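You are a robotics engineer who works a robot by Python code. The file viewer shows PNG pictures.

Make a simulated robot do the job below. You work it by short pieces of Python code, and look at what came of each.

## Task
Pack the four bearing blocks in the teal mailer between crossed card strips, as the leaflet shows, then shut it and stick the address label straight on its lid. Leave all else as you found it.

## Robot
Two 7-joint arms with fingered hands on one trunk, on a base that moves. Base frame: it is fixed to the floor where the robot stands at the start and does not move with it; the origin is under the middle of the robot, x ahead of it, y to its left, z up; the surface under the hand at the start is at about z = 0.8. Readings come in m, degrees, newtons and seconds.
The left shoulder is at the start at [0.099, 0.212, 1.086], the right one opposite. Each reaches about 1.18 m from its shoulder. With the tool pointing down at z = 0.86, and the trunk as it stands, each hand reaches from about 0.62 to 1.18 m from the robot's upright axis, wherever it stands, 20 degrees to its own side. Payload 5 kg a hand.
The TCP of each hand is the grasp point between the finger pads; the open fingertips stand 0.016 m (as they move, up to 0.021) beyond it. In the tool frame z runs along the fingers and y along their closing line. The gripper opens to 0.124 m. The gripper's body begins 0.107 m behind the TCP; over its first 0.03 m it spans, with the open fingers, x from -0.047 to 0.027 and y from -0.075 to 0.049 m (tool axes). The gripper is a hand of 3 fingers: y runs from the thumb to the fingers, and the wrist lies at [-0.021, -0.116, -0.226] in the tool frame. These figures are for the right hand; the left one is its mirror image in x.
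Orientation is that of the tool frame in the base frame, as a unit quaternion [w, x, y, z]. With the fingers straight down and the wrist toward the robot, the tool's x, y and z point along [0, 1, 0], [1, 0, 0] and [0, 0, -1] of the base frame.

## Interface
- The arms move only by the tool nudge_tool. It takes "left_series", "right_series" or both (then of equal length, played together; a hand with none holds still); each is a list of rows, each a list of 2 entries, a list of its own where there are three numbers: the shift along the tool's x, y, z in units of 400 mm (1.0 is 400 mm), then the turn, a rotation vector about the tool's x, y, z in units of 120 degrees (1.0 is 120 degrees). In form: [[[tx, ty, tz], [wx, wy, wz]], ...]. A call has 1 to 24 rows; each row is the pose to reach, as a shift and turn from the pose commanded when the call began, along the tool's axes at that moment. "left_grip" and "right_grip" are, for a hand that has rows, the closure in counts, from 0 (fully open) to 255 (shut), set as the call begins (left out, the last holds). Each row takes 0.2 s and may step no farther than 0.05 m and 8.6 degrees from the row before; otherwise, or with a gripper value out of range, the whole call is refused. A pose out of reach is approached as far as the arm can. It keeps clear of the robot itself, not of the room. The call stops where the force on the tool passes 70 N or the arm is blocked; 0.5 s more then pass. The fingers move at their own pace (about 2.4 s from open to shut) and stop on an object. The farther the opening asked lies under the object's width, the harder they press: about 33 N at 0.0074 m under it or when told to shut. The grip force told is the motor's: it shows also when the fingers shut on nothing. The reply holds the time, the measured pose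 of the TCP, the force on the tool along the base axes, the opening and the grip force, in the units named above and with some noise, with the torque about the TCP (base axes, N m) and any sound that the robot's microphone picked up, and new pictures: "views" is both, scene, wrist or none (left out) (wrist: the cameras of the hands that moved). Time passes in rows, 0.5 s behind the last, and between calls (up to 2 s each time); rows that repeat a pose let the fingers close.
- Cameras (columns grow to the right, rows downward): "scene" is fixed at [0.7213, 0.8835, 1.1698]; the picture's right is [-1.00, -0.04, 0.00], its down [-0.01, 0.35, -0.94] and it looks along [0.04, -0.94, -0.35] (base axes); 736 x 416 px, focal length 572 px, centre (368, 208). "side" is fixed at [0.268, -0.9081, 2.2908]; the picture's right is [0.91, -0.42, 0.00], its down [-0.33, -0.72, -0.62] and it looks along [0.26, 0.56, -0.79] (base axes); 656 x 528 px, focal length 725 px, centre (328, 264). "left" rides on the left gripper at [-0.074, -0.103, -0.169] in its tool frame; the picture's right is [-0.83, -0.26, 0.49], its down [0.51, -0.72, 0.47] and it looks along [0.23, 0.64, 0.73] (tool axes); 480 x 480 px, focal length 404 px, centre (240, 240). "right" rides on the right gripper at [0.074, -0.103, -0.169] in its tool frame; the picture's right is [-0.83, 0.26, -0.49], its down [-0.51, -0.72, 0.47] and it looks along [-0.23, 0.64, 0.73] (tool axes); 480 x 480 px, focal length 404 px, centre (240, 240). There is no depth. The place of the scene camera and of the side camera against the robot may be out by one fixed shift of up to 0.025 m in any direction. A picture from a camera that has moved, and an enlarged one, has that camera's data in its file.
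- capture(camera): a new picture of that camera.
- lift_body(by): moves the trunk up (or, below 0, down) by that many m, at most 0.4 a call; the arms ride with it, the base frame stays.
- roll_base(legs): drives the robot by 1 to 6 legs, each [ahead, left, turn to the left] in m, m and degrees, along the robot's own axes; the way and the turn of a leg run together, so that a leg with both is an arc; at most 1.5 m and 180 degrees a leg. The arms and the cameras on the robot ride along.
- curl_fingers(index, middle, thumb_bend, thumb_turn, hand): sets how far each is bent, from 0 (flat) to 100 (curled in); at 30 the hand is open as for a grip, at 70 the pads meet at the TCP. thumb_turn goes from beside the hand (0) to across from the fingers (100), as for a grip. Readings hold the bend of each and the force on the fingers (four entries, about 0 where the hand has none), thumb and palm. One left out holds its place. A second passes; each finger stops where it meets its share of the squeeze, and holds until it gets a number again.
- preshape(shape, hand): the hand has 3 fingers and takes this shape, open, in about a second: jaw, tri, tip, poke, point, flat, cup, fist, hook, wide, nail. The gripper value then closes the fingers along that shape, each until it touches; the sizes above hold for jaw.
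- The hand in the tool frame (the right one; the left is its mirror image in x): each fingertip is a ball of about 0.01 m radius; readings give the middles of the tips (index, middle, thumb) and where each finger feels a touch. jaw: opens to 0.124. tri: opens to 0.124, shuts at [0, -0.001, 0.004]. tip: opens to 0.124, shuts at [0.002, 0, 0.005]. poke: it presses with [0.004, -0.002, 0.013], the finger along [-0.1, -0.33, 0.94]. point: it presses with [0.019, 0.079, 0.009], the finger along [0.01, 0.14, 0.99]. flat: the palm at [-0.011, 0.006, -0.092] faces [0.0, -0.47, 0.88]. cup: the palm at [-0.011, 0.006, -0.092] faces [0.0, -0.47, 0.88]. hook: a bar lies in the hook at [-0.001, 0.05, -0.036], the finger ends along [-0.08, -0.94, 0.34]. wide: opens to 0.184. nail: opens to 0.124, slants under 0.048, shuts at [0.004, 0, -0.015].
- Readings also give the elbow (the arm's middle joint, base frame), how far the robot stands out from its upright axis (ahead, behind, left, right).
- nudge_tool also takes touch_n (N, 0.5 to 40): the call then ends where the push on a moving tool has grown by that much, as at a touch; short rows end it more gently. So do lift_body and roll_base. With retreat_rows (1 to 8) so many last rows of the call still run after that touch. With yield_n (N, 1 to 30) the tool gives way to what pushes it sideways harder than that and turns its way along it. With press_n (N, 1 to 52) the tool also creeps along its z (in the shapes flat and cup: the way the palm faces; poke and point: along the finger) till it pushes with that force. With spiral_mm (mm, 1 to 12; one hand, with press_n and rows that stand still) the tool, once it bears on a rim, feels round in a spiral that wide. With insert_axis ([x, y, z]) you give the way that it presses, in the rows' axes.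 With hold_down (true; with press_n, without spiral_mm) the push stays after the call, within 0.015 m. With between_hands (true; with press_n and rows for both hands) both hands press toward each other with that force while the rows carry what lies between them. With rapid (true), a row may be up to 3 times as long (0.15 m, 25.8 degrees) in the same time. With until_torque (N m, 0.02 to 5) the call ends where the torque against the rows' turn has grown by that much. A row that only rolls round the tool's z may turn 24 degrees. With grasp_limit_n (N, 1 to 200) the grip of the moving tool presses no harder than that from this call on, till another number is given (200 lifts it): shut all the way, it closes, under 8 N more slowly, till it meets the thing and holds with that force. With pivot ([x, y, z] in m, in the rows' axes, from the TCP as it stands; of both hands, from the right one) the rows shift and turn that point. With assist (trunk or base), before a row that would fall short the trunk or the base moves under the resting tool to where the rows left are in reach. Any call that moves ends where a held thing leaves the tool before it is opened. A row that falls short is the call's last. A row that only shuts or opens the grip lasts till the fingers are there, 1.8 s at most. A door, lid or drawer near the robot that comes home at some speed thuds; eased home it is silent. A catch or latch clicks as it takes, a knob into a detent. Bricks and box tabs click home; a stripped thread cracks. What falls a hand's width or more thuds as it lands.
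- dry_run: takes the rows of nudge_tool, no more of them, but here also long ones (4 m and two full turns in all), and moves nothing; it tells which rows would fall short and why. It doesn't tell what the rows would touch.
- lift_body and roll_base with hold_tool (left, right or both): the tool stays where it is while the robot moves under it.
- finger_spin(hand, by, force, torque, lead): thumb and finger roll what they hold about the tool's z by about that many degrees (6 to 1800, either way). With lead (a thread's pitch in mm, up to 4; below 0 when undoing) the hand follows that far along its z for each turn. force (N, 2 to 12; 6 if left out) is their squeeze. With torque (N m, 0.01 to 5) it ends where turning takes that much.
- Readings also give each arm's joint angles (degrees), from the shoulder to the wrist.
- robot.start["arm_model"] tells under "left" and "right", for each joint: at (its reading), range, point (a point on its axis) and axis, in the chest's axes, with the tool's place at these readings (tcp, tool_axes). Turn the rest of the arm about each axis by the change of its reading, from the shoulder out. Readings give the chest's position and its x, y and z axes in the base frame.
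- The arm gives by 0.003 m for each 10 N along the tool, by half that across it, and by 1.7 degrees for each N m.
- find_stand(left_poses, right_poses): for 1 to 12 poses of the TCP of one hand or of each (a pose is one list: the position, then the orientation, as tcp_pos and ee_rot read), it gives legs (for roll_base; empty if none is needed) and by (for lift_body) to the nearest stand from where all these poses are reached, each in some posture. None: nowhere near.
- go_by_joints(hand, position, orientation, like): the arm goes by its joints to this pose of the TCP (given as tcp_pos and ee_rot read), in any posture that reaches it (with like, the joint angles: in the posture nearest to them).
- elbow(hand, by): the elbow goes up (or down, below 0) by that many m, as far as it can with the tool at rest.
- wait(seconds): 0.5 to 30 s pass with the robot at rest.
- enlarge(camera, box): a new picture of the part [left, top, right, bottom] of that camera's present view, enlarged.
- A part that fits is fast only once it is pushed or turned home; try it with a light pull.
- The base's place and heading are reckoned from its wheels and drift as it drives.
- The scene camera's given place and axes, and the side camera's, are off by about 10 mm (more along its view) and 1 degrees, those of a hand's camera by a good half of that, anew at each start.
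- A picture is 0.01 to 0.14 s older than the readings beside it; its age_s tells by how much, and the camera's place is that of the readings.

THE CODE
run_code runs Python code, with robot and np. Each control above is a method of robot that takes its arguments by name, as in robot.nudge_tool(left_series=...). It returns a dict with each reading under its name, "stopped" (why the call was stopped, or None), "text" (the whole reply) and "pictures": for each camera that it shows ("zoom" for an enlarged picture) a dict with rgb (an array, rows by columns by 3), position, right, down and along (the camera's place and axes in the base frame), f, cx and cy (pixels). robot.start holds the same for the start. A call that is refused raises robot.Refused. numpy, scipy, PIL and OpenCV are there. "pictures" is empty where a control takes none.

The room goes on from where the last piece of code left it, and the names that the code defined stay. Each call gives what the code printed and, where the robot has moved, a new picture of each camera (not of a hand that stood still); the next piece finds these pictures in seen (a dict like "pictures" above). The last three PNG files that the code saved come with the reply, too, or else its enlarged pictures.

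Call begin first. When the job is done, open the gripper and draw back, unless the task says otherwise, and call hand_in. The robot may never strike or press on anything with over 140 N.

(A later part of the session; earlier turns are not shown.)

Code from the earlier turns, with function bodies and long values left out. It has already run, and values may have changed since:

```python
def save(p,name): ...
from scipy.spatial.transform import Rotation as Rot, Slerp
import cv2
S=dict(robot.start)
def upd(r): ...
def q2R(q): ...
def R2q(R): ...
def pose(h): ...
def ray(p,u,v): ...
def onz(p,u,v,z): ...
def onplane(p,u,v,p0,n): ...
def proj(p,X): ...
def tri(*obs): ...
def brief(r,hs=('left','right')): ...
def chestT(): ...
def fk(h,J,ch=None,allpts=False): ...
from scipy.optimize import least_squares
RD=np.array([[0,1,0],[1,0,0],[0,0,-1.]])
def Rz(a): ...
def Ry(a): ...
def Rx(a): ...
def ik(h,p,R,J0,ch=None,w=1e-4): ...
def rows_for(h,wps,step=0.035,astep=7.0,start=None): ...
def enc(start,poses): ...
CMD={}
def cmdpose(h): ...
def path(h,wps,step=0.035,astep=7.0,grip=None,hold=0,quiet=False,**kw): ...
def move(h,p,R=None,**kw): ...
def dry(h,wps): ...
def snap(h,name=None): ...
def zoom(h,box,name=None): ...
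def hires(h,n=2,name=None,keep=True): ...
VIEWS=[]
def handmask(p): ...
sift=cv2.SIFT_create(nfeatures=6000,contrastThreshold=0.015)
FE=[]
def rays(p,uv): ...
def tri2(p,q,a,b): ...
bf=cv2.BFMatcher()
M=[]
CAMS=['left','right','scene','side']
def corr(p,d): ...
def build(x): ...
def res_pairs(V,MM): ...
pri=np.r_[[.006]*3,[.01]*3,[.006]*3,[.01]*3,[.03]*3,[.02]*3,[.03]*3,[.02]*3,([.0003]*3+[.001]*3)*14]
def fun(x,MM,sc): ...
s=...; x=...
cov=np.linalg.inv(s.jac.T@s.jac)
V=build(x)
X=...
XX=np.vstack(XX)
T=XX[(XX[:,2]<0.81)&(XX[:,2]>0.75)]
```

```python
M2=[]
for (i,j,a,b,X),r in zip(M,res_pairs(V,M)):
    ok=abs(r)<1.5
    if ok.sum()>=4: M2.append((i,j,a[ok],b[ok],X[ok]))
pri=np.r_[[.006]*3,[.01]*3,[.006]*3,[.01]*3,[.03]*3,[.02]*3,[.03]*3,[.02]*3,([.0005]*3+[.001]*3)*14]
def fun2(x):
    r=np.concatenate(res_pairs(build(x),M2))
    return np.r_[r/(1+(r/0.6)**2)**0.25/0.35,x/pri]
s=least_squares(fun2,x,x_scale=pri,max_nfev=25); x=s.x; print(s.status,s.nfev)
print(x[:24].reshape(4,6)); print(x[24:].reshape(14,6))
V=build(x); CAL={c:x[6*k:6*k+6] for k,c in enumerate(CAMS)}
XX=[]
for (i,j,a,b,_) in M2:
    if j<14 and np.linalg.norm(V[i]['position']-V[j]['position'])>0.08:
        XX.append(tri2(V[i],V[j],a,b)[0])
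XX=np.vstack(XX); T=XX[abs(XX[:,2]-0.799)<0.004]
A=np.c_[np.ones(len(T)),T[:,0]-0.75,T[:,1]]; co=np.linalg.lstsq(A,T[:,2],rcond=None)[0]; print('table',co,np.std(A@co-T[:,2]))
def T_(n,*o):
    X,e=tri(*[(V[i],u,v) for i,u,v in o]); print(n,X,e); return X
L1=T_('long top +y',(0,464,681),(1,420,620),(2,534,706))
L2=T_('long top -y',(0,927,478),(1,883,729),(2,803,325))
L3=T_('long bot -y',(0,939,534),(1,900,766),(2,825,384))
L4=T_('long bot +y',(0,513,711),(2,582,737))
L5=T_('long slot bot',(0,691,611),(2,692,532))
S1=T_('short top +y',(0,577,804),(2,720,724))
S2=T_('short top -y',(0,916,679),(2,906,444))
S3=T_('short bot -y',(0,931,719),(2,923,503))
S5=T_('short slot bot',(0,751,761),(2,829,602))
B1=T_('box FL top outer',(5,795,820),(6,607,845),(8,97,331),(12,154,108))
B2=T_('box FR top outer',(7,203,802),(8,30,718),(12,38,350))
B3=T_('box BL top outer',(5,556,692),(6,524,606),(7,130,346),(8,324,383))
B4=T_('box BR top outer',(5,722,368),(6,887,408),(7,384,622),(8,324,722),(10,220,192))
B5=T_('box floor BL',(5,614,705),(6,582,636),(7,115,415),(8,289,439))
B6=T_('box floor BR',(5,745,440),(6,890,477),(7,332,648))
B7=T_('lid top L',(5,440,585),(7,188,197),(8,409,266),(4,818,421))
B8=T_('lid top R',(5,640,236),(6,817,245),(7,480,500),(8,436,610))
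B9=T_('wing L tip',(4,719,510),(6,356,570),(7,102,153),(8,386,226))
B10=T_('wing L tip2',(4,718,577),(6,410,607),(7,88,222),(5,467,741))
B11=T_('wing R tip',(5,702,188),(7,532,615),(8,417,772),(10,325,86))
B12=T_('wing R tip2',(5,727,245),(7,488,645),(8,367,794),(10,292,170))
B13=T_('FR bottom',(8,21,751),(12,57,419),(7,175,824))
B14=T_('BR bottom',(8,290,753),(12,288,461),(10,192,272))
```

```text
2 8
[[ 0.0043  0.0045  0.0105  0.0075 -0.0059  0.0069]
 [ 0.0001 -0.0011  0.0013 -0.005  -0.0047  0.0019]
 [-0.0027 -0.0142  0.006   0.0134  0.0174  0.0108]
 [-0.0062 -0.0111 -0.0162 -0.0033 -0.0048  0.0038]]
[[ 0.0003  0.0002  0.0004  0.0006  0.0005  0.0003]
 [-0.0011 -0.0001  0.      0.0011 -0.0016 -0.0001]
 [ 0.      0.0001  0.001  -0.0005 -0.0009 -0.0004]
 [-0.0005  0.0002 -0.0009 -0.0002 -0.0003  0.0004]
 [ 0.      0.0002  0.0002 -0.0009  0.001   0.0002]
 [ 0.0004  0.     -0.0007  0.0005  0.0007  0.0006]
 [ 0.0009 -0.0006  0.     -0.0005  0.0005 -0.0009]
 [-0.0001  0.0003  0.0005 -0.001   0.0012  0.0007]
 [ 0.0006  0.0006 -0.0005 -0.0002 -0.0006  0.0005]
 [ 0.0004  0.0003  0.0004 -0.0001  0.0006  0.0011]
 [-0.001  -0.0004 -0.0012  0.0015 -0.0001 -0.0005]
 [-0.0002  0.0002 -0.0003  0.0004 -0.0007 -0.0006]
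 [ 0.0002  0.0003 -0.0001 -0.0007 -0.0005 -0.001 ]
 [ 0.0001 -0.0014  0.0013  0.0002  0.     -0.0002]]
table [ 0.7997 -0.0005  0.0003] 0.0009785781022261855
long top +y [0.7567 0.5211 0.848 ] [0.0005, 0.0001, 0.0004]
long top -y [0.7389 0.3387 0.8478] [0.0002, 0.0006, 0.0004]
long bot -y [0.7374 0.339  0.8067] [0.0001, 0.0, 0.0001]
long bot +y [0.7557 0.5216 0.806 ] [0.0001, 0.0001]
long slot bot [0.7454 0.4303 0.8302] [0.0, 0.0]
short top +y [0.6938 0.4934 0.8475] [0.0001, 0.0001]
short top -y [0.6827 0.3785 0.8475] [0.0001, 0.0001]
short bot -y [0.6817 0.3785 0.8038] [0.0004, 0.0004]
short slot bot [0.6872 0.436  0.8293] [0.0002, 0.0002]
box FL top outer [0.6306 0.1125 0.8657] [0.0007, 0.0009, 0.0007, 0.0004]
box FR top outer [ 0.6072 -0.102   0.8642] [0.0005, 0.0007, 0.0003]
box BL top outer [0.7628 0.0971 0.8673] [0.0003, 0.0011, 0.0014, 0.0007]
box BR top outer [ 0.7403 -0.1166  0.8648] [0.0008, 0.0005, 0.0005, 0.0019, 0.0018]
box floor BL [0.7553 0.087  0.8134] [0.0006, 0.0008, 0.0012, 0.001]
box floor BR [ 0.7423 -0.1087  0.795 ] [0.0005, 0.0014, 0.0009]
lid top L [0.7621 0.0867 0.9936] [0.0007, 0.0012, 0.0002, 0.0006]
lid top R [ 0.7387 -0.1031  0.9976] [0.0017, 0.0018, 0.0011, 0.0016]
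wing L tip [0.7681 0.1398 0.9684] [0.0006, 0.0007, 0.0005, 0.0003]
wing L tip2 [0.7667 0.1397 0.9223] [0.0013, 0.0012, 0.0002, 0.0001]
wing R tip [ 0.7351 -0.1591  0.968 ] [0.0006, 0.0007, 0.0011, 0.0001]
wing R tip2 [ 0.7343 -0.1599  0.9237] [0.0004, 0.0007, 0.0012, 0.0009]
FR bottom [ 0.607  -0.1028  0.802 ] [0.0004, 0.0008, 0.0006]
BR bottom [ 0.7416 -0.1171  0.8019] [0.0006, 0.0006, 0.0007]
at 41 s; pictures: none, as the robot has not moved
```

```python
def C(p):
    q=corr(p,CAL[p['cam']]); return q
def ortho(p,O,ex,ey,w,h,res=0.00025,grid=0.01):
    # image right=ex, image up=ey, centred at O
    W,H=int(w/res),int(h/res); u=(np.arange(W)+0.5-W/2)*res; v=-(np.arange(H)+0.5-H/2)*res
    X=np.array(O)+u[None,:,None]*np.array(ex)+v[:,None,None]*np.array(ey)
    uv=proj(p,X.reshape(-1,3)).reshape(H,W,2).astype(np.float32)-0.5
    im=cv2.remap(np.asarray(p['rgb']).astype(np.uint8),uv[...,0],uv[...,1],cv2.INTER_CUBIC)
    if grid:
        ov=im.copy()
        for k in range(-int(w/2/grid),int(w/2/grid)+1):
            c=int(round(W/2+k*grid/res)); cv2.line(ov,(c,0),(c,H),(255,0,0) if k==0 else (255,255,0),1)
            if k%2==0: cv2.putText(im,str(int(round(k*grid*1000))),(c+2,12),0,0.4,(255,255,255),1); cv2.putText(ov,str(int(round(k*grid*1000))),(c+2,12),0,0.4,(255,255,255),1)
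        for k in range(-int(h/2/grid),int(h/2/grid)+1):
            c=int(round(H/2-k*grid/res)); cv2.line(ov,(0,c),(W,c),(255,0,0) if k==0 else (255,255,0),1)
            if k%2==0: cv2.putText(im,str(int(round(k*grid*1000))),(2,c-2),0,0.4,(255,255,255),1); cv2.putText(ov,str(int(round(k*grid*1000))),(2,c-2),0,0.4,(255,255,255),1)
        im=cv2.addWeighted(im,0.7,ov,0.3,0)
    return im
BC=np.array([0.6852,-0.0022,0.8]); BYAW=-6.1; RB=Rz(BYAW); bx,by,bz=RB.T
save(ortho(V[8],BC+[0,0,0.066],-by,bx,0.25,0.17),'a.png')
save(ortho(V[7],BC+bx*0.0645+[0,0,0.16],-by,bz,0.33,0.22,0.0003),'b.png')
T_('blkA boss',(10,298,450),(9,83,611),(12,197,655),(5,851,219))
T_('blkA c1',(10,193,446),(12,147,604),(5,816,301));T_('blkA c2',(10,258,402),(12,236,594));T_('blkA c3',(10,363,507),(12,253,741),(9,183,610));T_('blkA c4',(10,308,557),(12,157,759),(9,153,705),(5,895,196))
T_('lab1',(9,153,233),(10,473,230),(12,539,518));T_('lab2',(9,265,297),(10,537,305),(12,553,623));T_('lab3',(9,186,421),(10,439,351),(12,376,621));T_('lab4',(9,52,352),(10,369,264),(12,373,511))
T_('bar1',(9,38,293),(10,378,233),(12,417,482));T_('bar2',(9,249,407),(10,488,367),(12,426,663))
T_('blkC boss',(11,291,355),(9,356,228),(5,490,237),(6,814,80));T_('blkD boss',(11,335,632),(9,485,413),(5,619,117))
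T_('leaflet corners',(4,613,114),(7,580,61),(6,330,87));T_('leaf2',(0,498,349),(1,663,294),(8,448,146));T_('leaf3',(12,443,277),(7,378,251))
```

```text
blkA boss [ 0.7069 -0.2548  0.8382] [0.0009, 0.0007, 0.0011, 0.0009]
blkA c1 [ 0.6923 -0.2145  0.8078] [0.0136, 0.0168, 0.0292]
blkA c2 [ 0.7208 -0.2113  0.8115] [0.0001, 0.0001]
blkA c3 [ 0.7381 -0.2889  0.8105] [0.0008, 0.0005, 0.001]
blkA c4 [ 0.6935 -0.2986  0.8111] [0.001, 0.0005, 0.0006, 0.0005]
lab1 [ 0.8764 -0.183   0.8747] [0.0003, 0.0003, 0.0001]
lab2 [ 0.8784 -0.2439  0.8763] [0.0003, 0.0003, 0.0001]
lab3 [ 0.7891 -0.2479  0.8755] [0.0002, 0.0001, 0.0001]
lab4 [ 0.7859 -0.1879  0.8756] [0.0, 0.0003, 0.0003]
bar1 [ 0.8097 -0.1671  0.8731] [0.001, 0.0013, 0.0006]
bar2 [ 0.8137 -0.2668  0.8744] [0.0005, 0.0003, 0.0003]
blkC boss [ 1.0125 -0.2585  0.8371] [0.0009, 0.0005, 0.0015, 0.0004]
blkD boss [ 0.9312 -0.3858  0.8379] [0.0004, 0.0005, 0.0003]
leaflet corners [0.9834 0.0164 1.0647] [0.0002, 0.0005, 0.0006]
leaf2 [0.959  0.4612 0.806 ] [0.0008, 0.0005, 0.0006]
leaf3 [0.8438 0.0013 0.9227] [0.049, 0.049]
at 41 s; pictures: a.png, b.png
```

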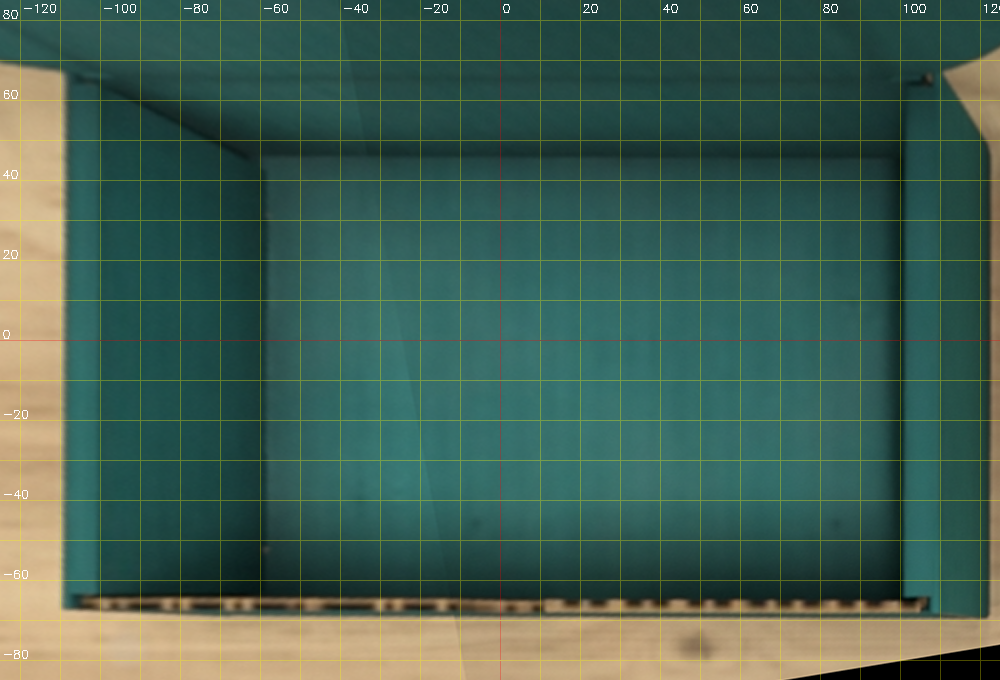

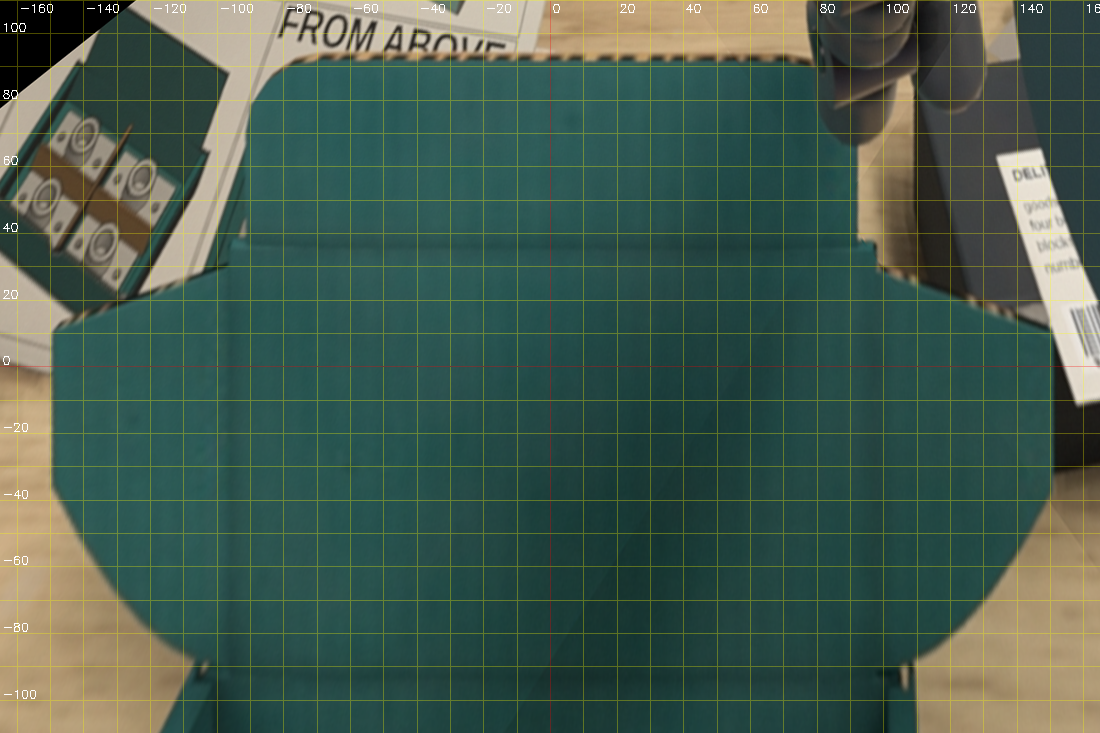

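```python
RK=Rz(-5.55); kx,ky,_=RK.T
SC=np.array([0.688,0.436,0.8475])
ims=[ortho(V[i],SC+kx*0.03,-ky,kx,0.22,0.085,0.0002) for i in (0,1,2)]
save(np.vstack(ims),'a.png')
def setgrip(h,g,n=1,**kw):
    st=cmdpose(h)
    r=upd(robot.nudge_tool(**{h+'_series':[[[0,0,0],[0,0,0]]]*n,h+'_grip':int(g)},**kw)); return r
def fing(h): print(h,'w',S[h+'_grip_width'],'gf',S[h+'_grasp_force'],S[h+'_shape'],'bend',S[h+'_bend'],'tips',S[h+'_fingertips'],'ff',S[h+'_finger forces'])
move('left',SC+ky*0.03+[0,0,0.08],RK@RD,hold=2)
for g in (255,230,190):
    setgrip('left',g); fing('left')
    if g==255: zoom('scene',[250,100,600,416],'b.png')
```

```text
t=42.6 stopped=None
left: p=[0.6918 0.4625 0.926 ] q=[0.001 0.741 0.672 0.   ] F=[-0.2, -0.4, -0.1] w=0.1236 gf=0.0 J=[73.7, 77.3, -61.5, 107.0, 61.7, -49.2, 30.1] elb=[0.1748, 0.6731, 1.2109]
left w 0.0 gf 30.3 jaw bend [70.0, 71.0, 70.0, 100.0] tips [[-0.0094, 0.006, 0.0051], [0.0163, 0.005, 0.0042], [-0.0006, -0.0088, 0.0044]] ff [0.1, 0.0, 0.1, 0.0, 0.0, 0.0]
left w 0.0114 gf 0.1 jaw bend [66.0, 66.0, 67.0, 100.0] tips [[-0.0076, 0.0159, 0.0051], [0.0164, 0.0164, 0.0053], [-0.0002, -0.017, 0.0042]] ff [0.0, 0.0, 0.0, 0.0, 0.0, 0.1]
left w 0.0302 gf 0.0 jaw bend [60.0, 60.0, 61.0, 100.0] tips [[-0.0075, 0.0246, 0.0045], [0.0153, 0.0248, 0.0052], [0.0008, -0.0258, 0.0037]] ff [0.0, 0.0, 0.0, 0.0, 0.1, 0.0]
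at 49 s; pictures: scene, left, side, a.png, b.png
```

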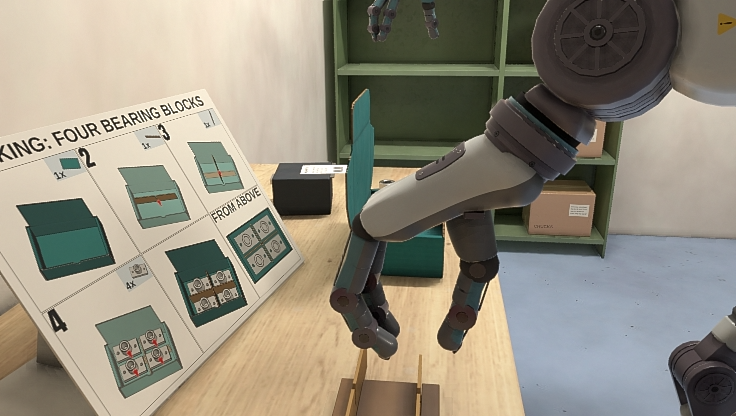

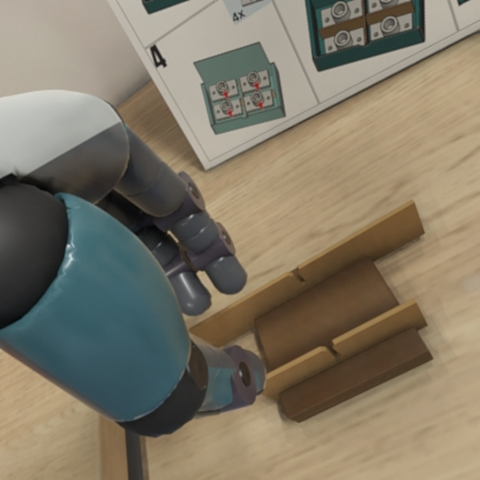

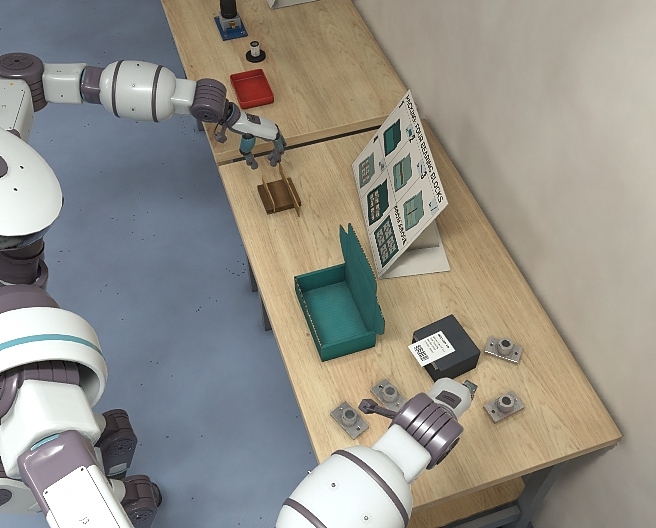

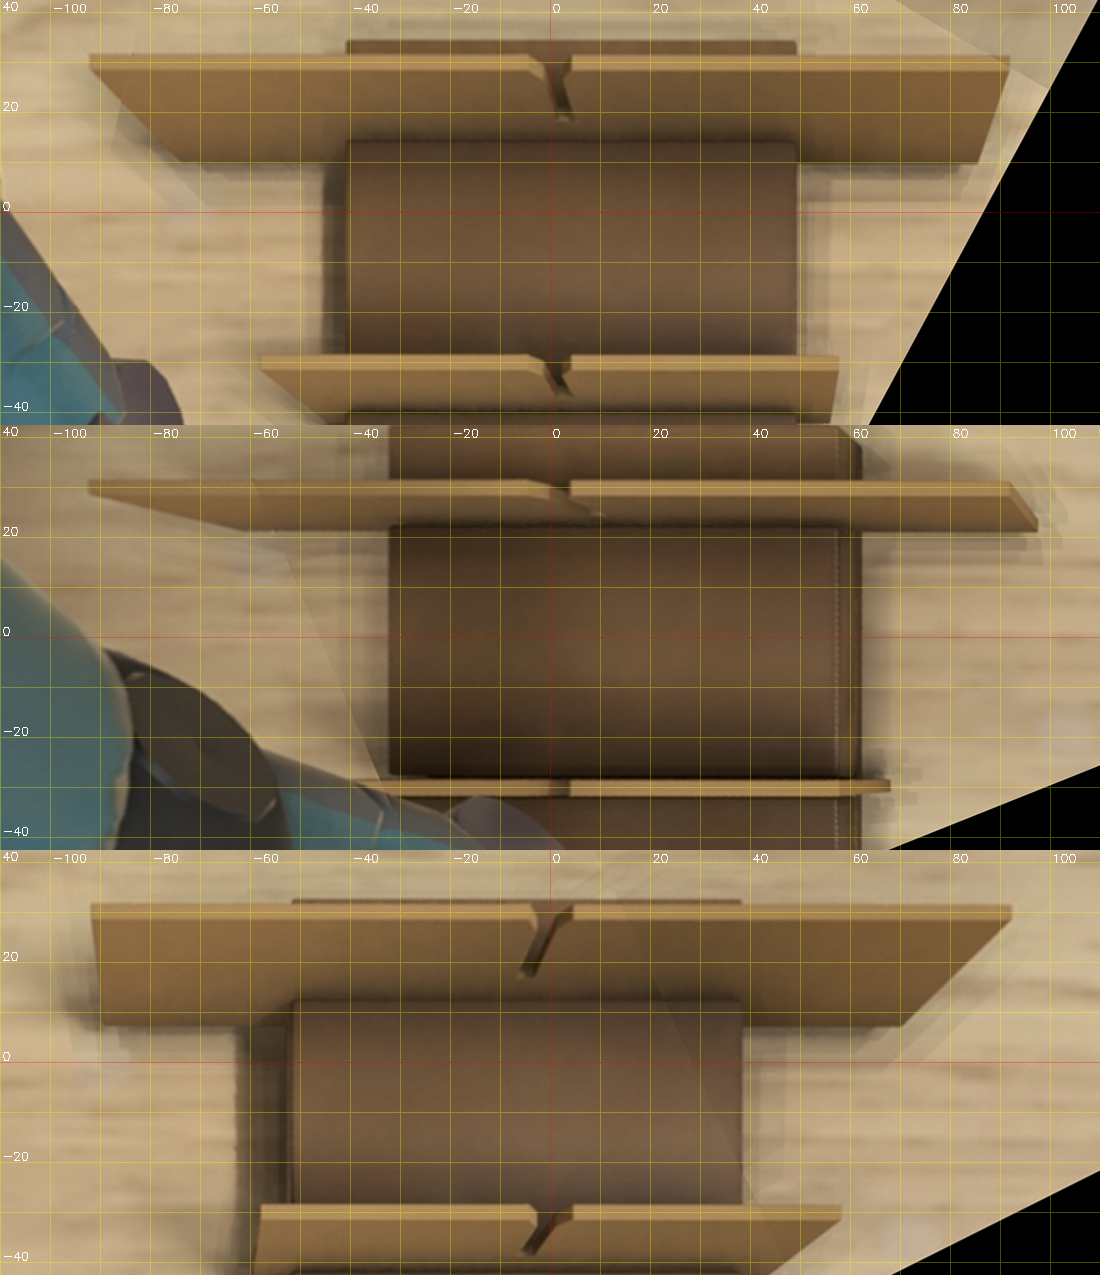

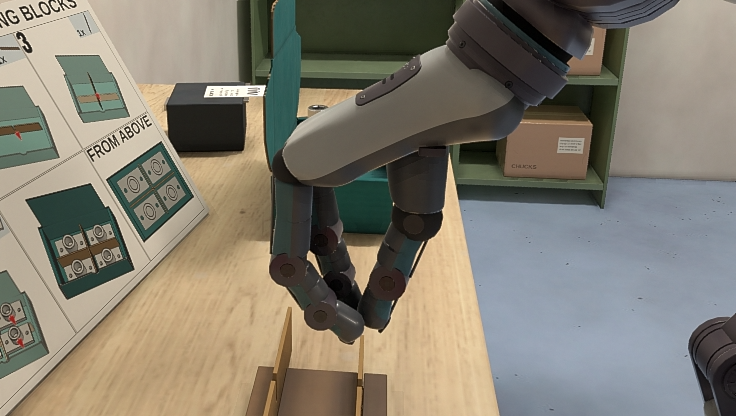

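```python
def perr(h,p,R):
    q,Q=pose(h); return np.array(p)-q, Rot.from_matrix(R@Q.T).as_rotvec()
def rel(h,dp,drv=(0,0,0),n=1,hold=1,grip=None,**kw):
    q,Q=pose(h); dp=np.array(dp,float); drv=np.array(drv,float)
    rows=[[(Q.T@dp*i/n/0.4).tolist(),(np.degrees(Q.T@drv*i/n)/120).tolist()] for i in range(1,n+1)]; rows+=[rows[-1]]*hold
    a={h+'_series':rows}
    if grip is not None: a[h+'_grip']=int(grip)
    CMD[h]=None
    return upd(robot.nudge_tool(**a,**kw))
def fine(h,p,R,tol=0.0004,atol=0.2,it=4,verbose=False):
    for k in range(it+1):
        e,a=perr(h,p,R)
        if verbose: print(e*1000,np.degrees(a))
        if (np.linalg.norm(e)<tol and np.degrees(np.linalg.norm(a))<atol) or k==it: break
        if np.linalg.norm(e)>0.012: print('too far for fine',e); break
        r=rel(h,e,a,hold=2)
        if r['stopped']: print(r['stopped']); break
    return e
print(pose('left')[0])
for i in range(3): upd(robot.wait(seconds=0.5)); print(pose('left')[0],S['left_ee_rot'],S['robot x, y, heading'],S['chest position'])
pL=SC+ky*0.03+[0,0,0.03]
move('left',pL,RK@RD,hold=2); fine('left',pL,RK@RD,verbose=True)
```

```text
[0.6918 0.4626 0.926 ]
[0.6918 0.4626 0.9261] [0.001, 0.741, 0.672, 0.0] [0.0049, -0.0016, -0.2] [0.0412, -0.0007, 1.2925]
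[0.6918 0.4626 0.9261] [0.001, 0.741, 0.672, 0.0] [0.0049, -0.0016, -0.2] [0.0412, -0.0007, 1.2925]
[0.6918 0.4626 0.9261] [0.001, 0.741, 0.672, 0.0] [0.0049, -0.0016, -0.2] [0.0412, -0.0007, 1.2925]
t=51.6 stopped=None
left: p=[0.689  0.4667 0.8795] q=[0.002 0.74  0.673 0.   ] F=[0.1, -0.2, 0.1] w=0.0305 gf=0.0 J=[70.2, 76.2, -62.6, 104.9, 58.7, -45.2, 31.1] elb=[0.1783, 0.6678, 1.1979]
[ 1.9014 -0.8406 -2.    ] [ 0.1697  0.154  -0.1205]
[-1.1986  0.9594 -1.    ] [-0.2625 -0.393   0.1262]
[1.1014 0.4594 0.3   ] [0.2468 0.0692 0.1262]
[-0.3986 -0.5406 -1.    ] [-0.3158  0.1775  0.0413]
[-0.0986 -0.5406  1.4   ] [ 0.      0.     -0.3596]
at 54 s; pictures: scene, left, side
```

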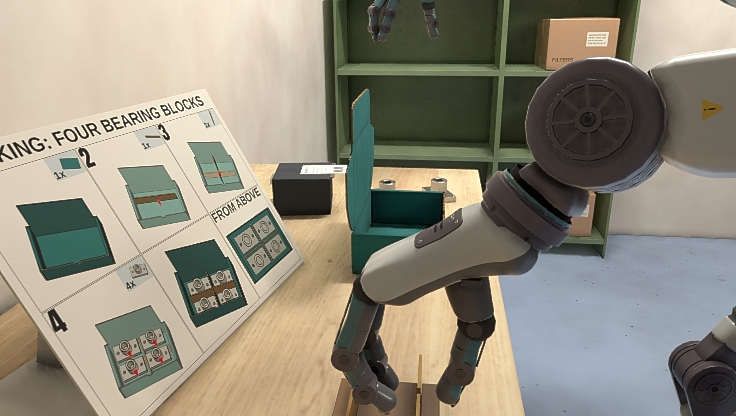

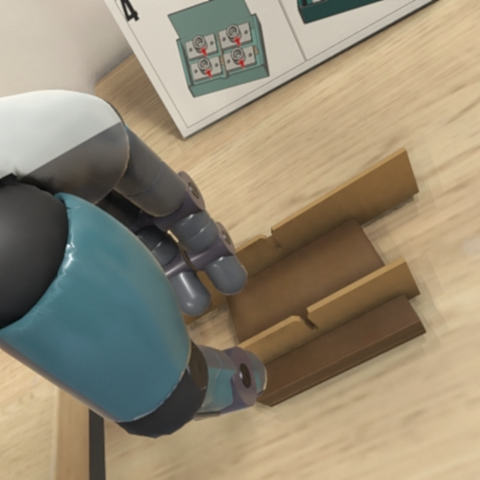

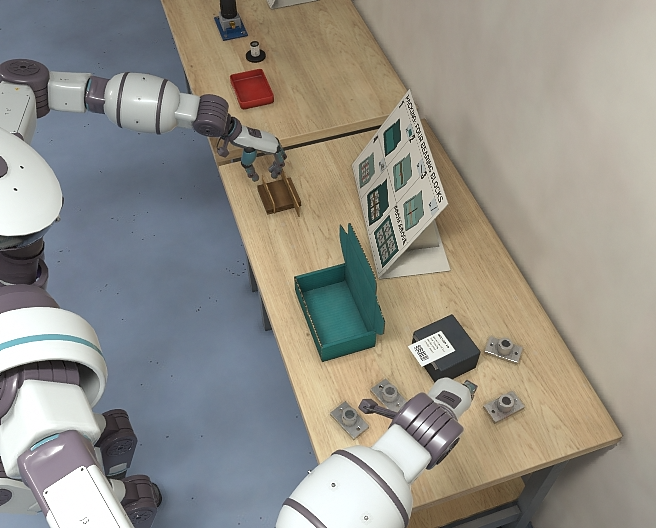

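```python
def fine(h,p,R,tol=0.0006,atol=0.3,it=4,verbose=False,g=0.5):
    for k in range(it+1):
        e,a=perr(h,p,R)
        if verbose: print(e*1000,np.degrees(a))
        if (np.linalg.norm(e)<tol and np.degrees(np.linalg.norm(a))<atol) or k==it: break
        if np.linalg.norm(e)>0.012: print('too far for fine',e); break
        gg=g if np.linalg.norm(e)<0.002 else 0.7
        r=rel(h,e*gg,a*0.6,hold=2)
        if r['stopped']: print(r['stopped']); break
    return e
setgrip('left',212); fing('left')
pL=SC+ky*0.03+[0,0,-0.006]
move('left',pL,RK@RD,step=0.008,hold=2,touch_n=4); fine('left',pL,RK@RD,verbose=True)
zoom('left',[130,200,430,480],'a.png')
r=setgrip('left',255,grasp_limit_n=10); brief(r,('left',)); fing('left')
zoom('left',[130,200,430,480],'b.png')
```

```text
left w 0.0229 gf 0.0 jaw bend [64.0, 64.0, 63.0, 100.0] tips [[-0.0077, 0.0192, 0.0036], [0.0151, 0.0197, 0.0037], [-0.0001, -0.0177, 0.0029]] ff [0.0, 0.0, 0.0, 0.1, 0.1, 0.0]
t=57.5 stopped=None
left: p=[0.6913 0.4651 0.8418] q=[-0.001  0.741  0.672 -0.004] F=[0.2, -0.5, 0.6] w=0.0214 gf=0.0 J=[69.7, 74.5, -65.5, 102.5, 56.4, -42.3, 32.2] elb=[0.1848, 0.6607, 1.186]
[-0.3986  0.7594 -0.3   ] [ 0.2231 -0.4163  0.0413]
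[ 0.7014 -1.1406  0.8   ] [0.0927 0.239  0.1262]
[-1.1986  0.0594 -0.3   ] [0.1698 0.1541 0.1262]
[-0.0986  0.7594  1.3   ] [-0.0848 -0.077   0.0413]
[0.0014 0.5594 1.2   ] [ 0.077  -0.0848  0.0413]
t=62.1 stopped=None
left: p=[0.6911 0.4653 0.8402] q=[-0.001  0.741  0.672  0.   ] F=[0.1, -0.4, 0.2] w=0.0018 gf=10.0 J=[69.5, 74.6, -65.4, 102.8, 55.8, -42.2, 32.6] elb=[0.185, 0.6649, 1.1882]
left w 0.0018 gf 10.0 jaw bend [70.0, 70.0, 68.0, 100.0] tips [[-0.0085, 0.0073, 0.0055], [0.0149, 0.008, 0.0034], [0.0013, -0.0109, 0.0032]] ff [5.6, 2.8, 0.1, 0.0, 7.8, 0.0]
at 62 s; pictures: scene, left, side, a.png, b.png
```

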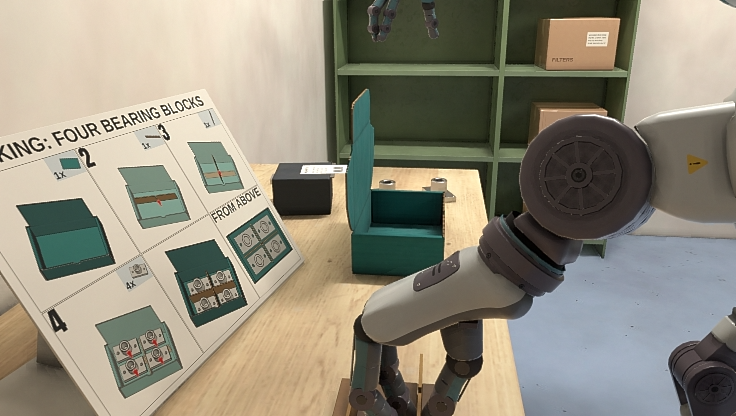

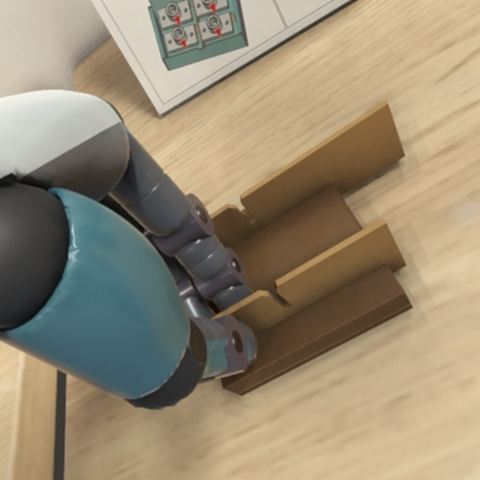

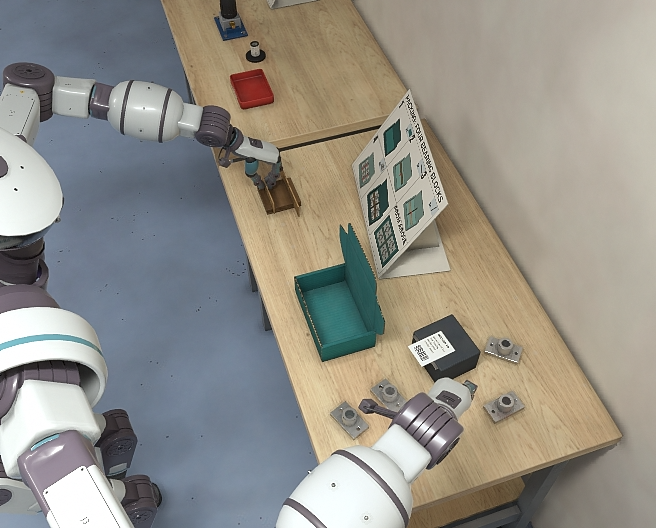

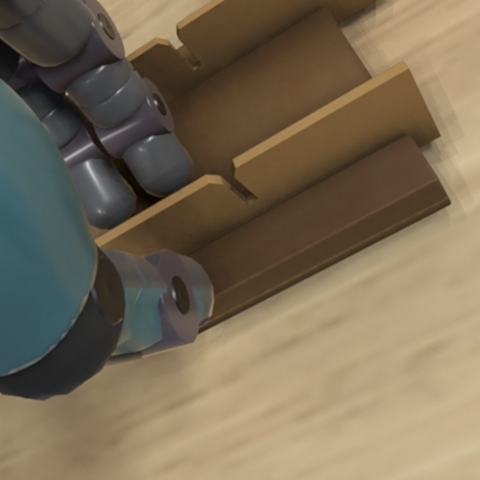

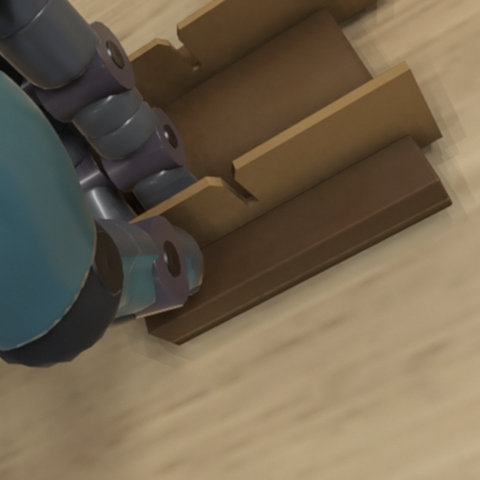

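```python
p,R=pose('left')
# strip frame: origin at middle of slotted edge, X along length, Y normal, Z toward the solid edge
Ts_L=(R.T@(SC-p), R.T@(RK@RD))
print(Ts_L)
def strip_pts(L,H=0.0435,t=0.0015,sd=0.022):
    o=[(-L/2,0),(-0.0042,0),(-0.0018,0.004),(-0.0018,sd),(0.0018,sd),(0.0018,0.004),(0.0042,0),(L/2,0),(L/2,H),(-L/2,H),(-L/2,0)]
    return [np.array([[a,s*t,b] for a,b in o]) for s in(-1,1)]
def draw(p,polys,col=(255,0,0),im=None):
    im=np.ascontiguousarray(np.asarray(p['rgb']).astype(np.uint8)).copy() if im is None else im
    for P in polys:
        uv=proj(p,P)-0.5; cv2.polylines(im,[(uv*16).astype(np.int32)],False,col,1,cv2.LINE_AA,4)
    return im
def held(h,T,polys):
    p,R=pose(h); return [p+(T[0]+P@T[1].T)@R.T for P in polys]
move('left',p+[0,0,0.03],R,step=0.006,touch_n=6)
move('left',p+[0,0,0.12],R,hold=2); fing('left')
z=C(zoom('left',[190,190,450,450])); save(cv2.resize(draw(z,held('left',Ts_L,strip_pts(0.116))),None,fx=2,fy=2),'a.png')
z=C(zoom('scene',[330,200,500,400])); save(draw(z,held('left',Ts_L,strip_pts(0.116))),'b.png')
```

```text
(array([-0.0295, -0.0002, -0.0073]), array([[ 1.    ,  0.0007, -0.0013],
       [-0.0007,  1.    ,  0.0015],
       [ 0.0013, -0.0015,  1.    ]]))
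t=63.7 stopped=None
left: p=[0.6901 0.4654 0.871 ] q=[-0.001  0.741  0.672  0.   ] F=[0.1, -0.9, 0.8] w=0.0011 gf=10.0 J=[71.0, 75.8, -64.0, 104.5, 58.0, -44.8, 31.6] elb=[0.1832, 0.667, 1.1986]
t=65.0 stopped=None
left: p=[0.6904 0.4669 0.961 ] q=[-0.001  0.741  0.672  0.   ] F=[-0.1, -0.1, -0.4] w=0.0011 gf=9.6 J=[75.4, 78.2, -59.4, 107.8, 64.6, -52.6, 28.4] elb=[0.1719, 0.6725, 1.2213]
left w 0.0011 gf 9.6 jaw bend [70.0, 71.0, 69.0, 100.0] tips [[-0.0085, 0.0073, 0.0055], [0.0156, 0.0091, 0.0037], [0.0005, -0.0121, 0.0034]] ff [5.5, 2.9, 0.1, 0.0, 8.3, 0.0]
at 65 s; pictures: scene, left, side, a.png, b.png
```

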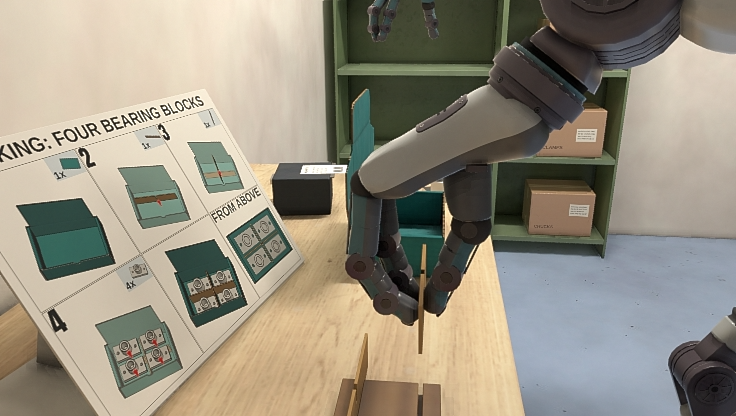

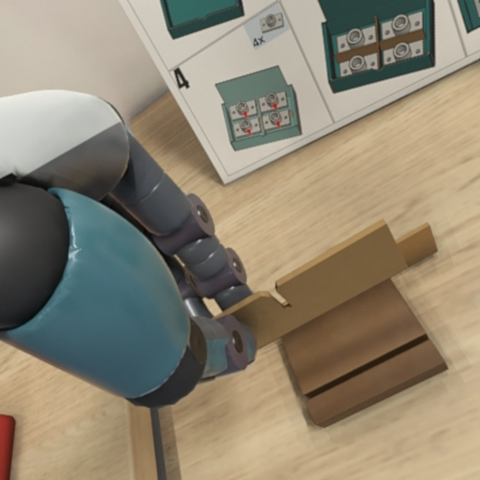

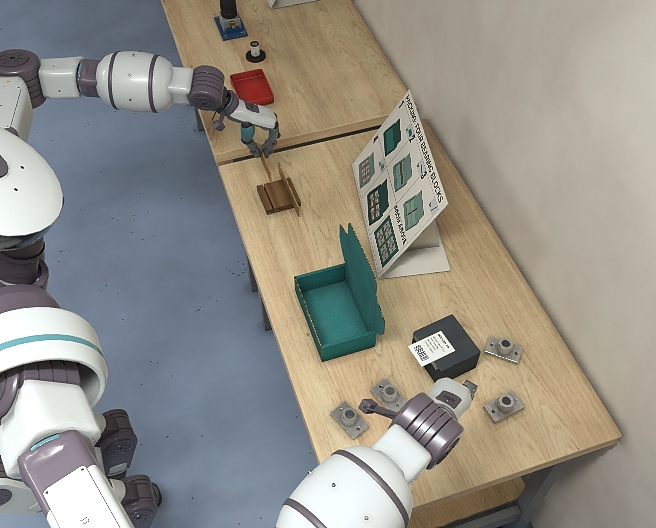

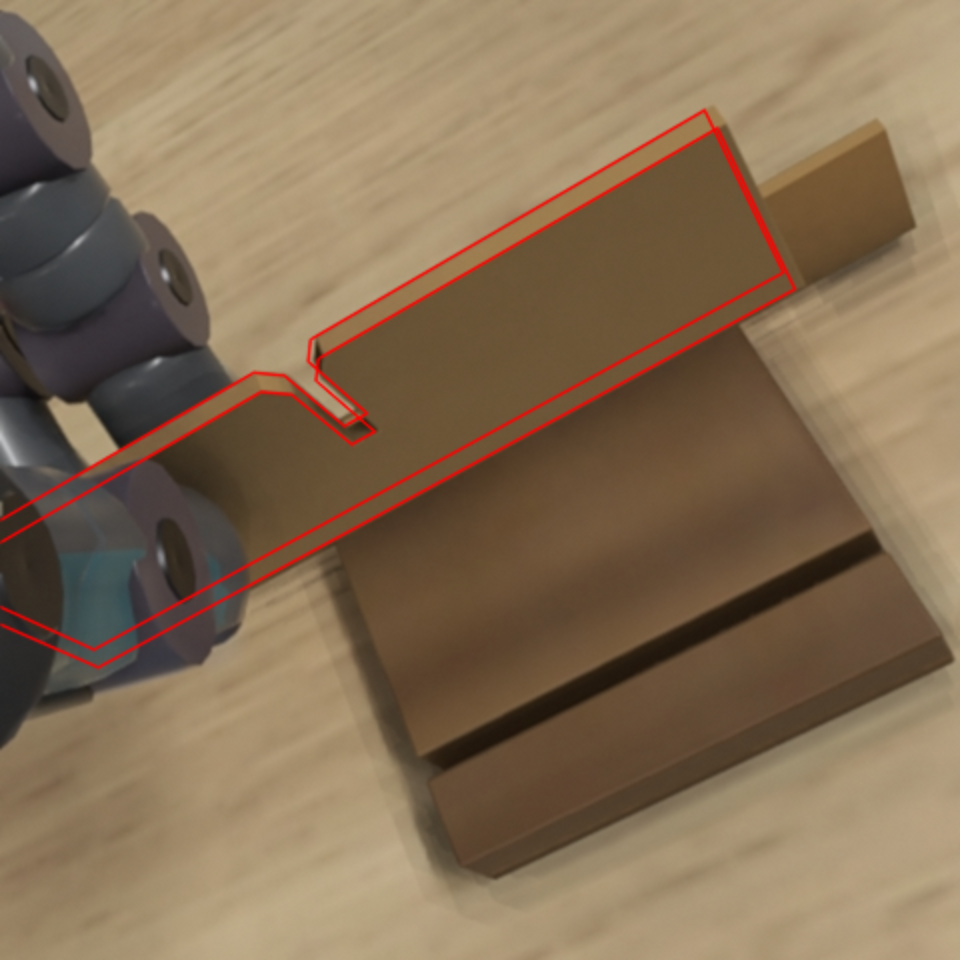

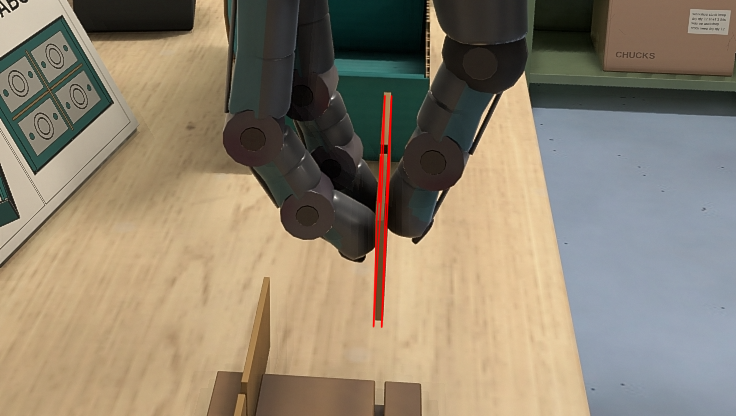

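```python
Ts_L=(Ts_L[0]+np.array([-0.0005,0,0]),Ts_L[1])
RLh=Rx(-90)@RD; RRh=Rx(90)@RD
def simpath(h,wps,J0=None,show=3):
    J=np.array(S[h+'_joint angles'] if J0 is None else J0); ps=rows_for(h,wps,0.04,8)
    for k,(p,R) in enumerate(ps):
        J,e=ik(h,p,R,J)
        if k%show==0 or k==len(ps)-1: print(k,p,J.round(0),round(e,4),fk(h,J,allpts=True)[2][3])
    return J
HL=np.array([0.70,0.05,1.14])
simpath('left',[([0.70,0.35,1.14],RK@RD),(HL,RLh)],show=5)
simpath('right',[([0.70,-0.10,1.20],RRh),([0.70,0.02,1.20],RRh)],show=5)
dry('left',[([0.70,0.35,1.14],RK@RD),(HL,RLh)])
dry('right',[([0.70,-0.10,1.20],RRh),([0.70,0.02,1.20],RRh)])
```

```text
0 [0.692  0.4474 0.9908] [ 78.  77. -58. 110.  65. -57.  30.] 0.0 [0.1798 0.6716 1.2228]
5 [0.7  0.35 1.14] [ 91.  68. -54. 114.  67. -78.  37.] 0.0 [0.2569 0.6451 1.2295]
10 [0.7   0.225 1.14 ] [ 80.  68. -48. 115.  84. -53.  51.] 0.0 [0.247  0.6433 1.1929]
15 [0.7  0.1  1.14] [ 65.  60. -45. 116.  89. -23.  62.] 0.0 [0.2562 0.6115 1.1074]
17 [0.7  0.05 1.14] [ 60.  53. -45. 115.  90. -12.  64.] 0.0 [0.2663 0.5769 1.0525]
0 [ 0.6643 -0.4487  1.1244] [-26. 100.  51. 104. 109. -52.  -8.] 0.0 [ 0.1558 -0.6793  1.3386]
5 [ 0.6805 -0.2902  1.1587] [-37. 104.  55. 107. 140. -34.   0.] 0.0 [ 0.1963 -0.6688  1.3412]
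10 [ 0.6968 -0.1317  1.1931] [-64. 110.  79. 116. 162.  -7.   8.] 0.019 [ 0.2569 -0.6498  1.2881]
14 [0.7  0.02 1.2 ] [-50. 131.  54. 118. 118.  28.  65.] 0.0 [ 0.3859 -0.5549  1.3653]
every row is in reach
left fingertips at the last pose, as now bent (base frame): [[0.707, 0.045, 1.15], [0.708, 0.046, 1.125], [0.688, 0.047, 1.141]]
right hand would fall short: row 5, 6, 7 (row 5: joint 1, 5 at its end (1 is at the shoulder); short by 0.06 m and 16.0 degrees; another posture of the arm reaches the last pose; with assist the robot looks for a place from which the rows are in reach)
right fingertips at the last pose, as now bent (base frame): [[0.77, 0.024, 1.213], [0.771, 0.025, 1.188], [0.627, 0.022, 1.204]]
at 65 s; pictures: scene, side
```

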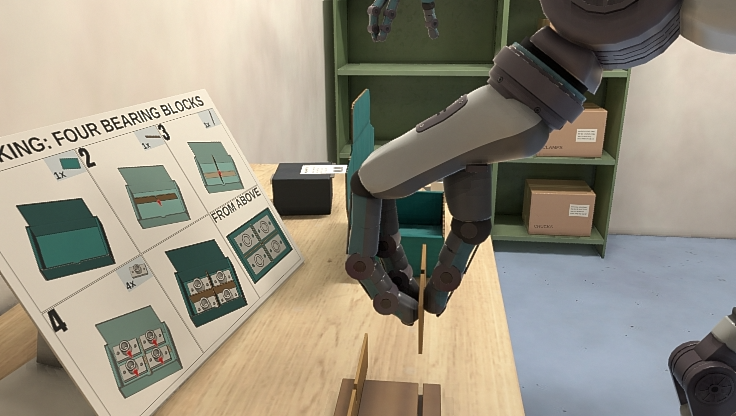

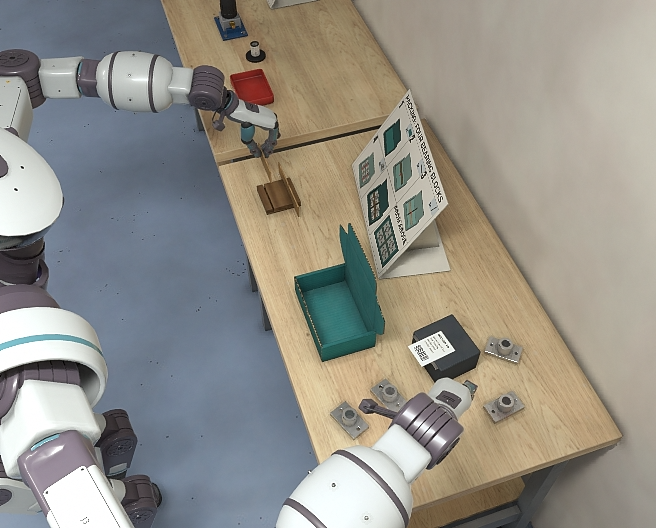

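```python
move('right',[0.68,-0.45,1.22],Rz(10)@RD)
J,e=ik('right',np.array([0.70,-0.35,1.22]),RD,[90,66,-54,114,67,-78,37]); print(J,e)
r=upd(robot.go_by_joints(hand='right',position=[0.70,-0.35,1.22],orientation=R2q(RD),like=J.tolist())); brief(r); CMD['right']=None
dry('right',[([0.70,-0.10,1.20],RRh),([0.70,0.02,1.20],RRh)])
```

```text
t=66.5 stopped=None
right: p=[ 0.6793 -0.4489  1.2221] q=[-0.001  0.644  0.765  0.002] F=[0.0, -0.5, 0.9] w=0.1239 gf=0.0 J=[-17.4, 103.9, 52.4, 107.5, 91.2, -62.4, 21.0] elb=[0.167, -0.6696, 1.3827]
[ 98.0665  65.0973 -51.3904 112.6241  68.2991 -88.3851  40.756 ] 1.6189057144432407e-06
t=73.7 stopped=None
left: p=[0.6904 0.4666 0.9617] q=[-0.001  0.741  0.672  0.   ] F=[0.3, 0.5, -0.1] w=0.0 gf=10.1 J=[77.8, 78.5, -62.0, 107.9, 64.8, -52.2, 28.7] elb=[0.1728, 0.6734, 1.2271]
right: p=[ 0.7007 -0.3512  1.2196] q=[-0.002  0.707  0.707 -0.001] F=[0.2, 0.0, 0.1] w=0.1239 gf=0.0 J=[96.6, 64.2, -48.5, 112.4, 68.0, -89.9, 40.1] elb=[0.2901, -0.6303, 1.2403]
every row is in reach
right fingertips at the last pose, as now bent (base frame): [[0.77, 0.025, 1.209], [0.771, 0.026, 1.184], [0.627, 0.023, 1.2]]
at 74 s; pictures: scene, right, side
```

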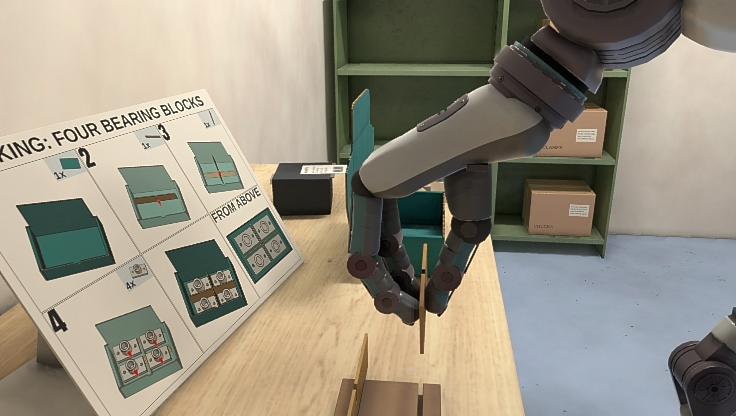

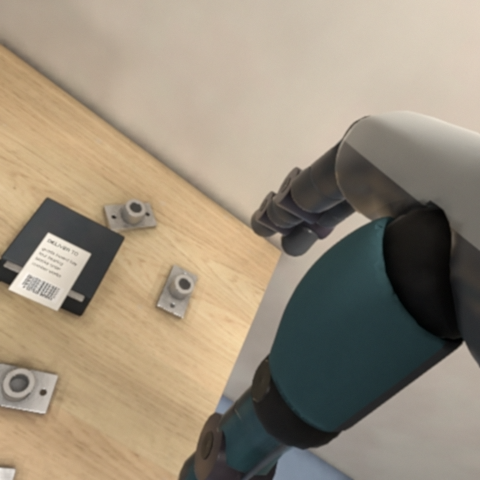

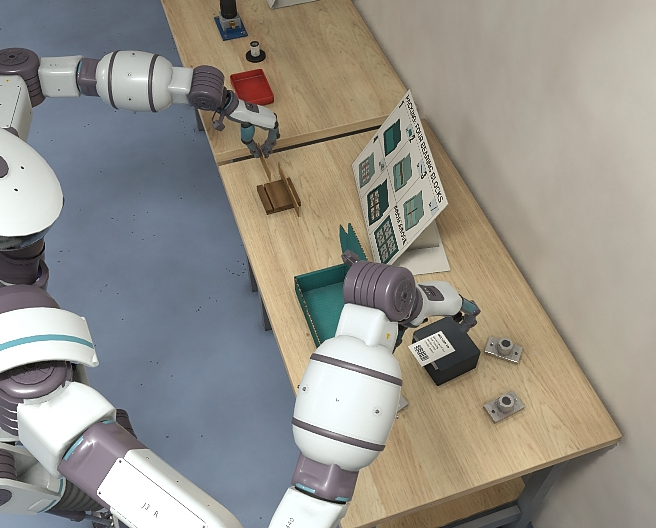

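```python
HL=np.array([0.68,0.04,1.14])
path('left',[([0.69,0.40,1.14],RK@RD),(HL,RLh)],hold=2); fine('left',HL,RLh); fing('left')
def objpose(h,T):
    p,R=pose(h); return p+R@T[0],R@T[1]
o,Q=objpose('left',Ts_L); print(o,Q)
# right: tool z = -stripZ, tool y = strip Y, tool x = -strip X
RR=Q@np.diag([-1,1,-1]); pR=o+Q@np.array([-0.033,0.0008,0.0435-0.006])
print(pR,RR)
path('right',[(pR+[0,-0.15,0],RR),(pR+[0,-0.05,0],RR)],hold=2,grip=200); fine('right',pR+[0,-0.05,0],RR); fing('right')
z=C(zoom('right',[100,140,400,440])); save(cv2.resize(draw(z,held('left',Ts_L,strip_pts(0.116))),None,fx=2,fy=2),'a.png')
z=C(zoom('left',[190,190,450,450])); save(cv2.resize(draw(z,held('left',Ts_L,strip_pts(0.116))),None,fx=2,fy=2),'b.png')
```

```text
t=78.4 stopped=None
left: p=[0.6802 0.0404 1.1403] q=[ 0.501  0.498  0.501 -0.5  ] F=[0.3, 0.3, 0.1] w=0.0 gf=10.3 J=[60.8, 54.6, -47.8, 118.7, 73.9, -9.5, 80.5] elb=[0.262, 0.5869, 1.0662]
left w 0.0 gf 10.3 jaw bend [70.0, 71.0, 69.0, 100.0] tips [[-0.0075, 0.0074, 0.0044], [0.0151, 0.0063, 0.0045], [-0.0007, -0.0108, 0.0032]] ff [6.0, 2.9, 0.0, 0.0, 9.0, 0.1]
[0.68   0.0478 1.1702] [[-0.0027  1.      0.0055]
 [-0.0034  0.0055 -1.    ]
 [-1.     -0.0027  0.0033]]
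[0.6811 0.0104 1.2034] [[ 0.0027  1.     -0.0055]
 [ 0.0034  0.0055  1.    ]
 [ 1.     -0.0027 -0.0033]]
t=82.2 stopped=None
right: p=[ 0.6793 -0.0375  1.2047] q=[-0.501  0.499  0.503  0.498] F=[0.1, 0.8, 0.1] w=0.0262 gf=0.1 J=[64.7, 54.1, -44.3, 120.8, 71.3, -15.9, 87.3] elb=[0.2803, -0.5849, 1.076]
right w 0.0262 gf 0.1 jaw bend [62.0, 62.0, 62.0, 100.0] tips [[0.0085, 0.0236, 0.005], [-0.015, 0.0227, 0.0052], [-0.0003, -0.0243, 0.004]] ff [0.1, 0.0, 0.0, 0.0, 0.0, 0.0]
at 85 s; pictures: scene, right, left, side, a.png, b.png
```

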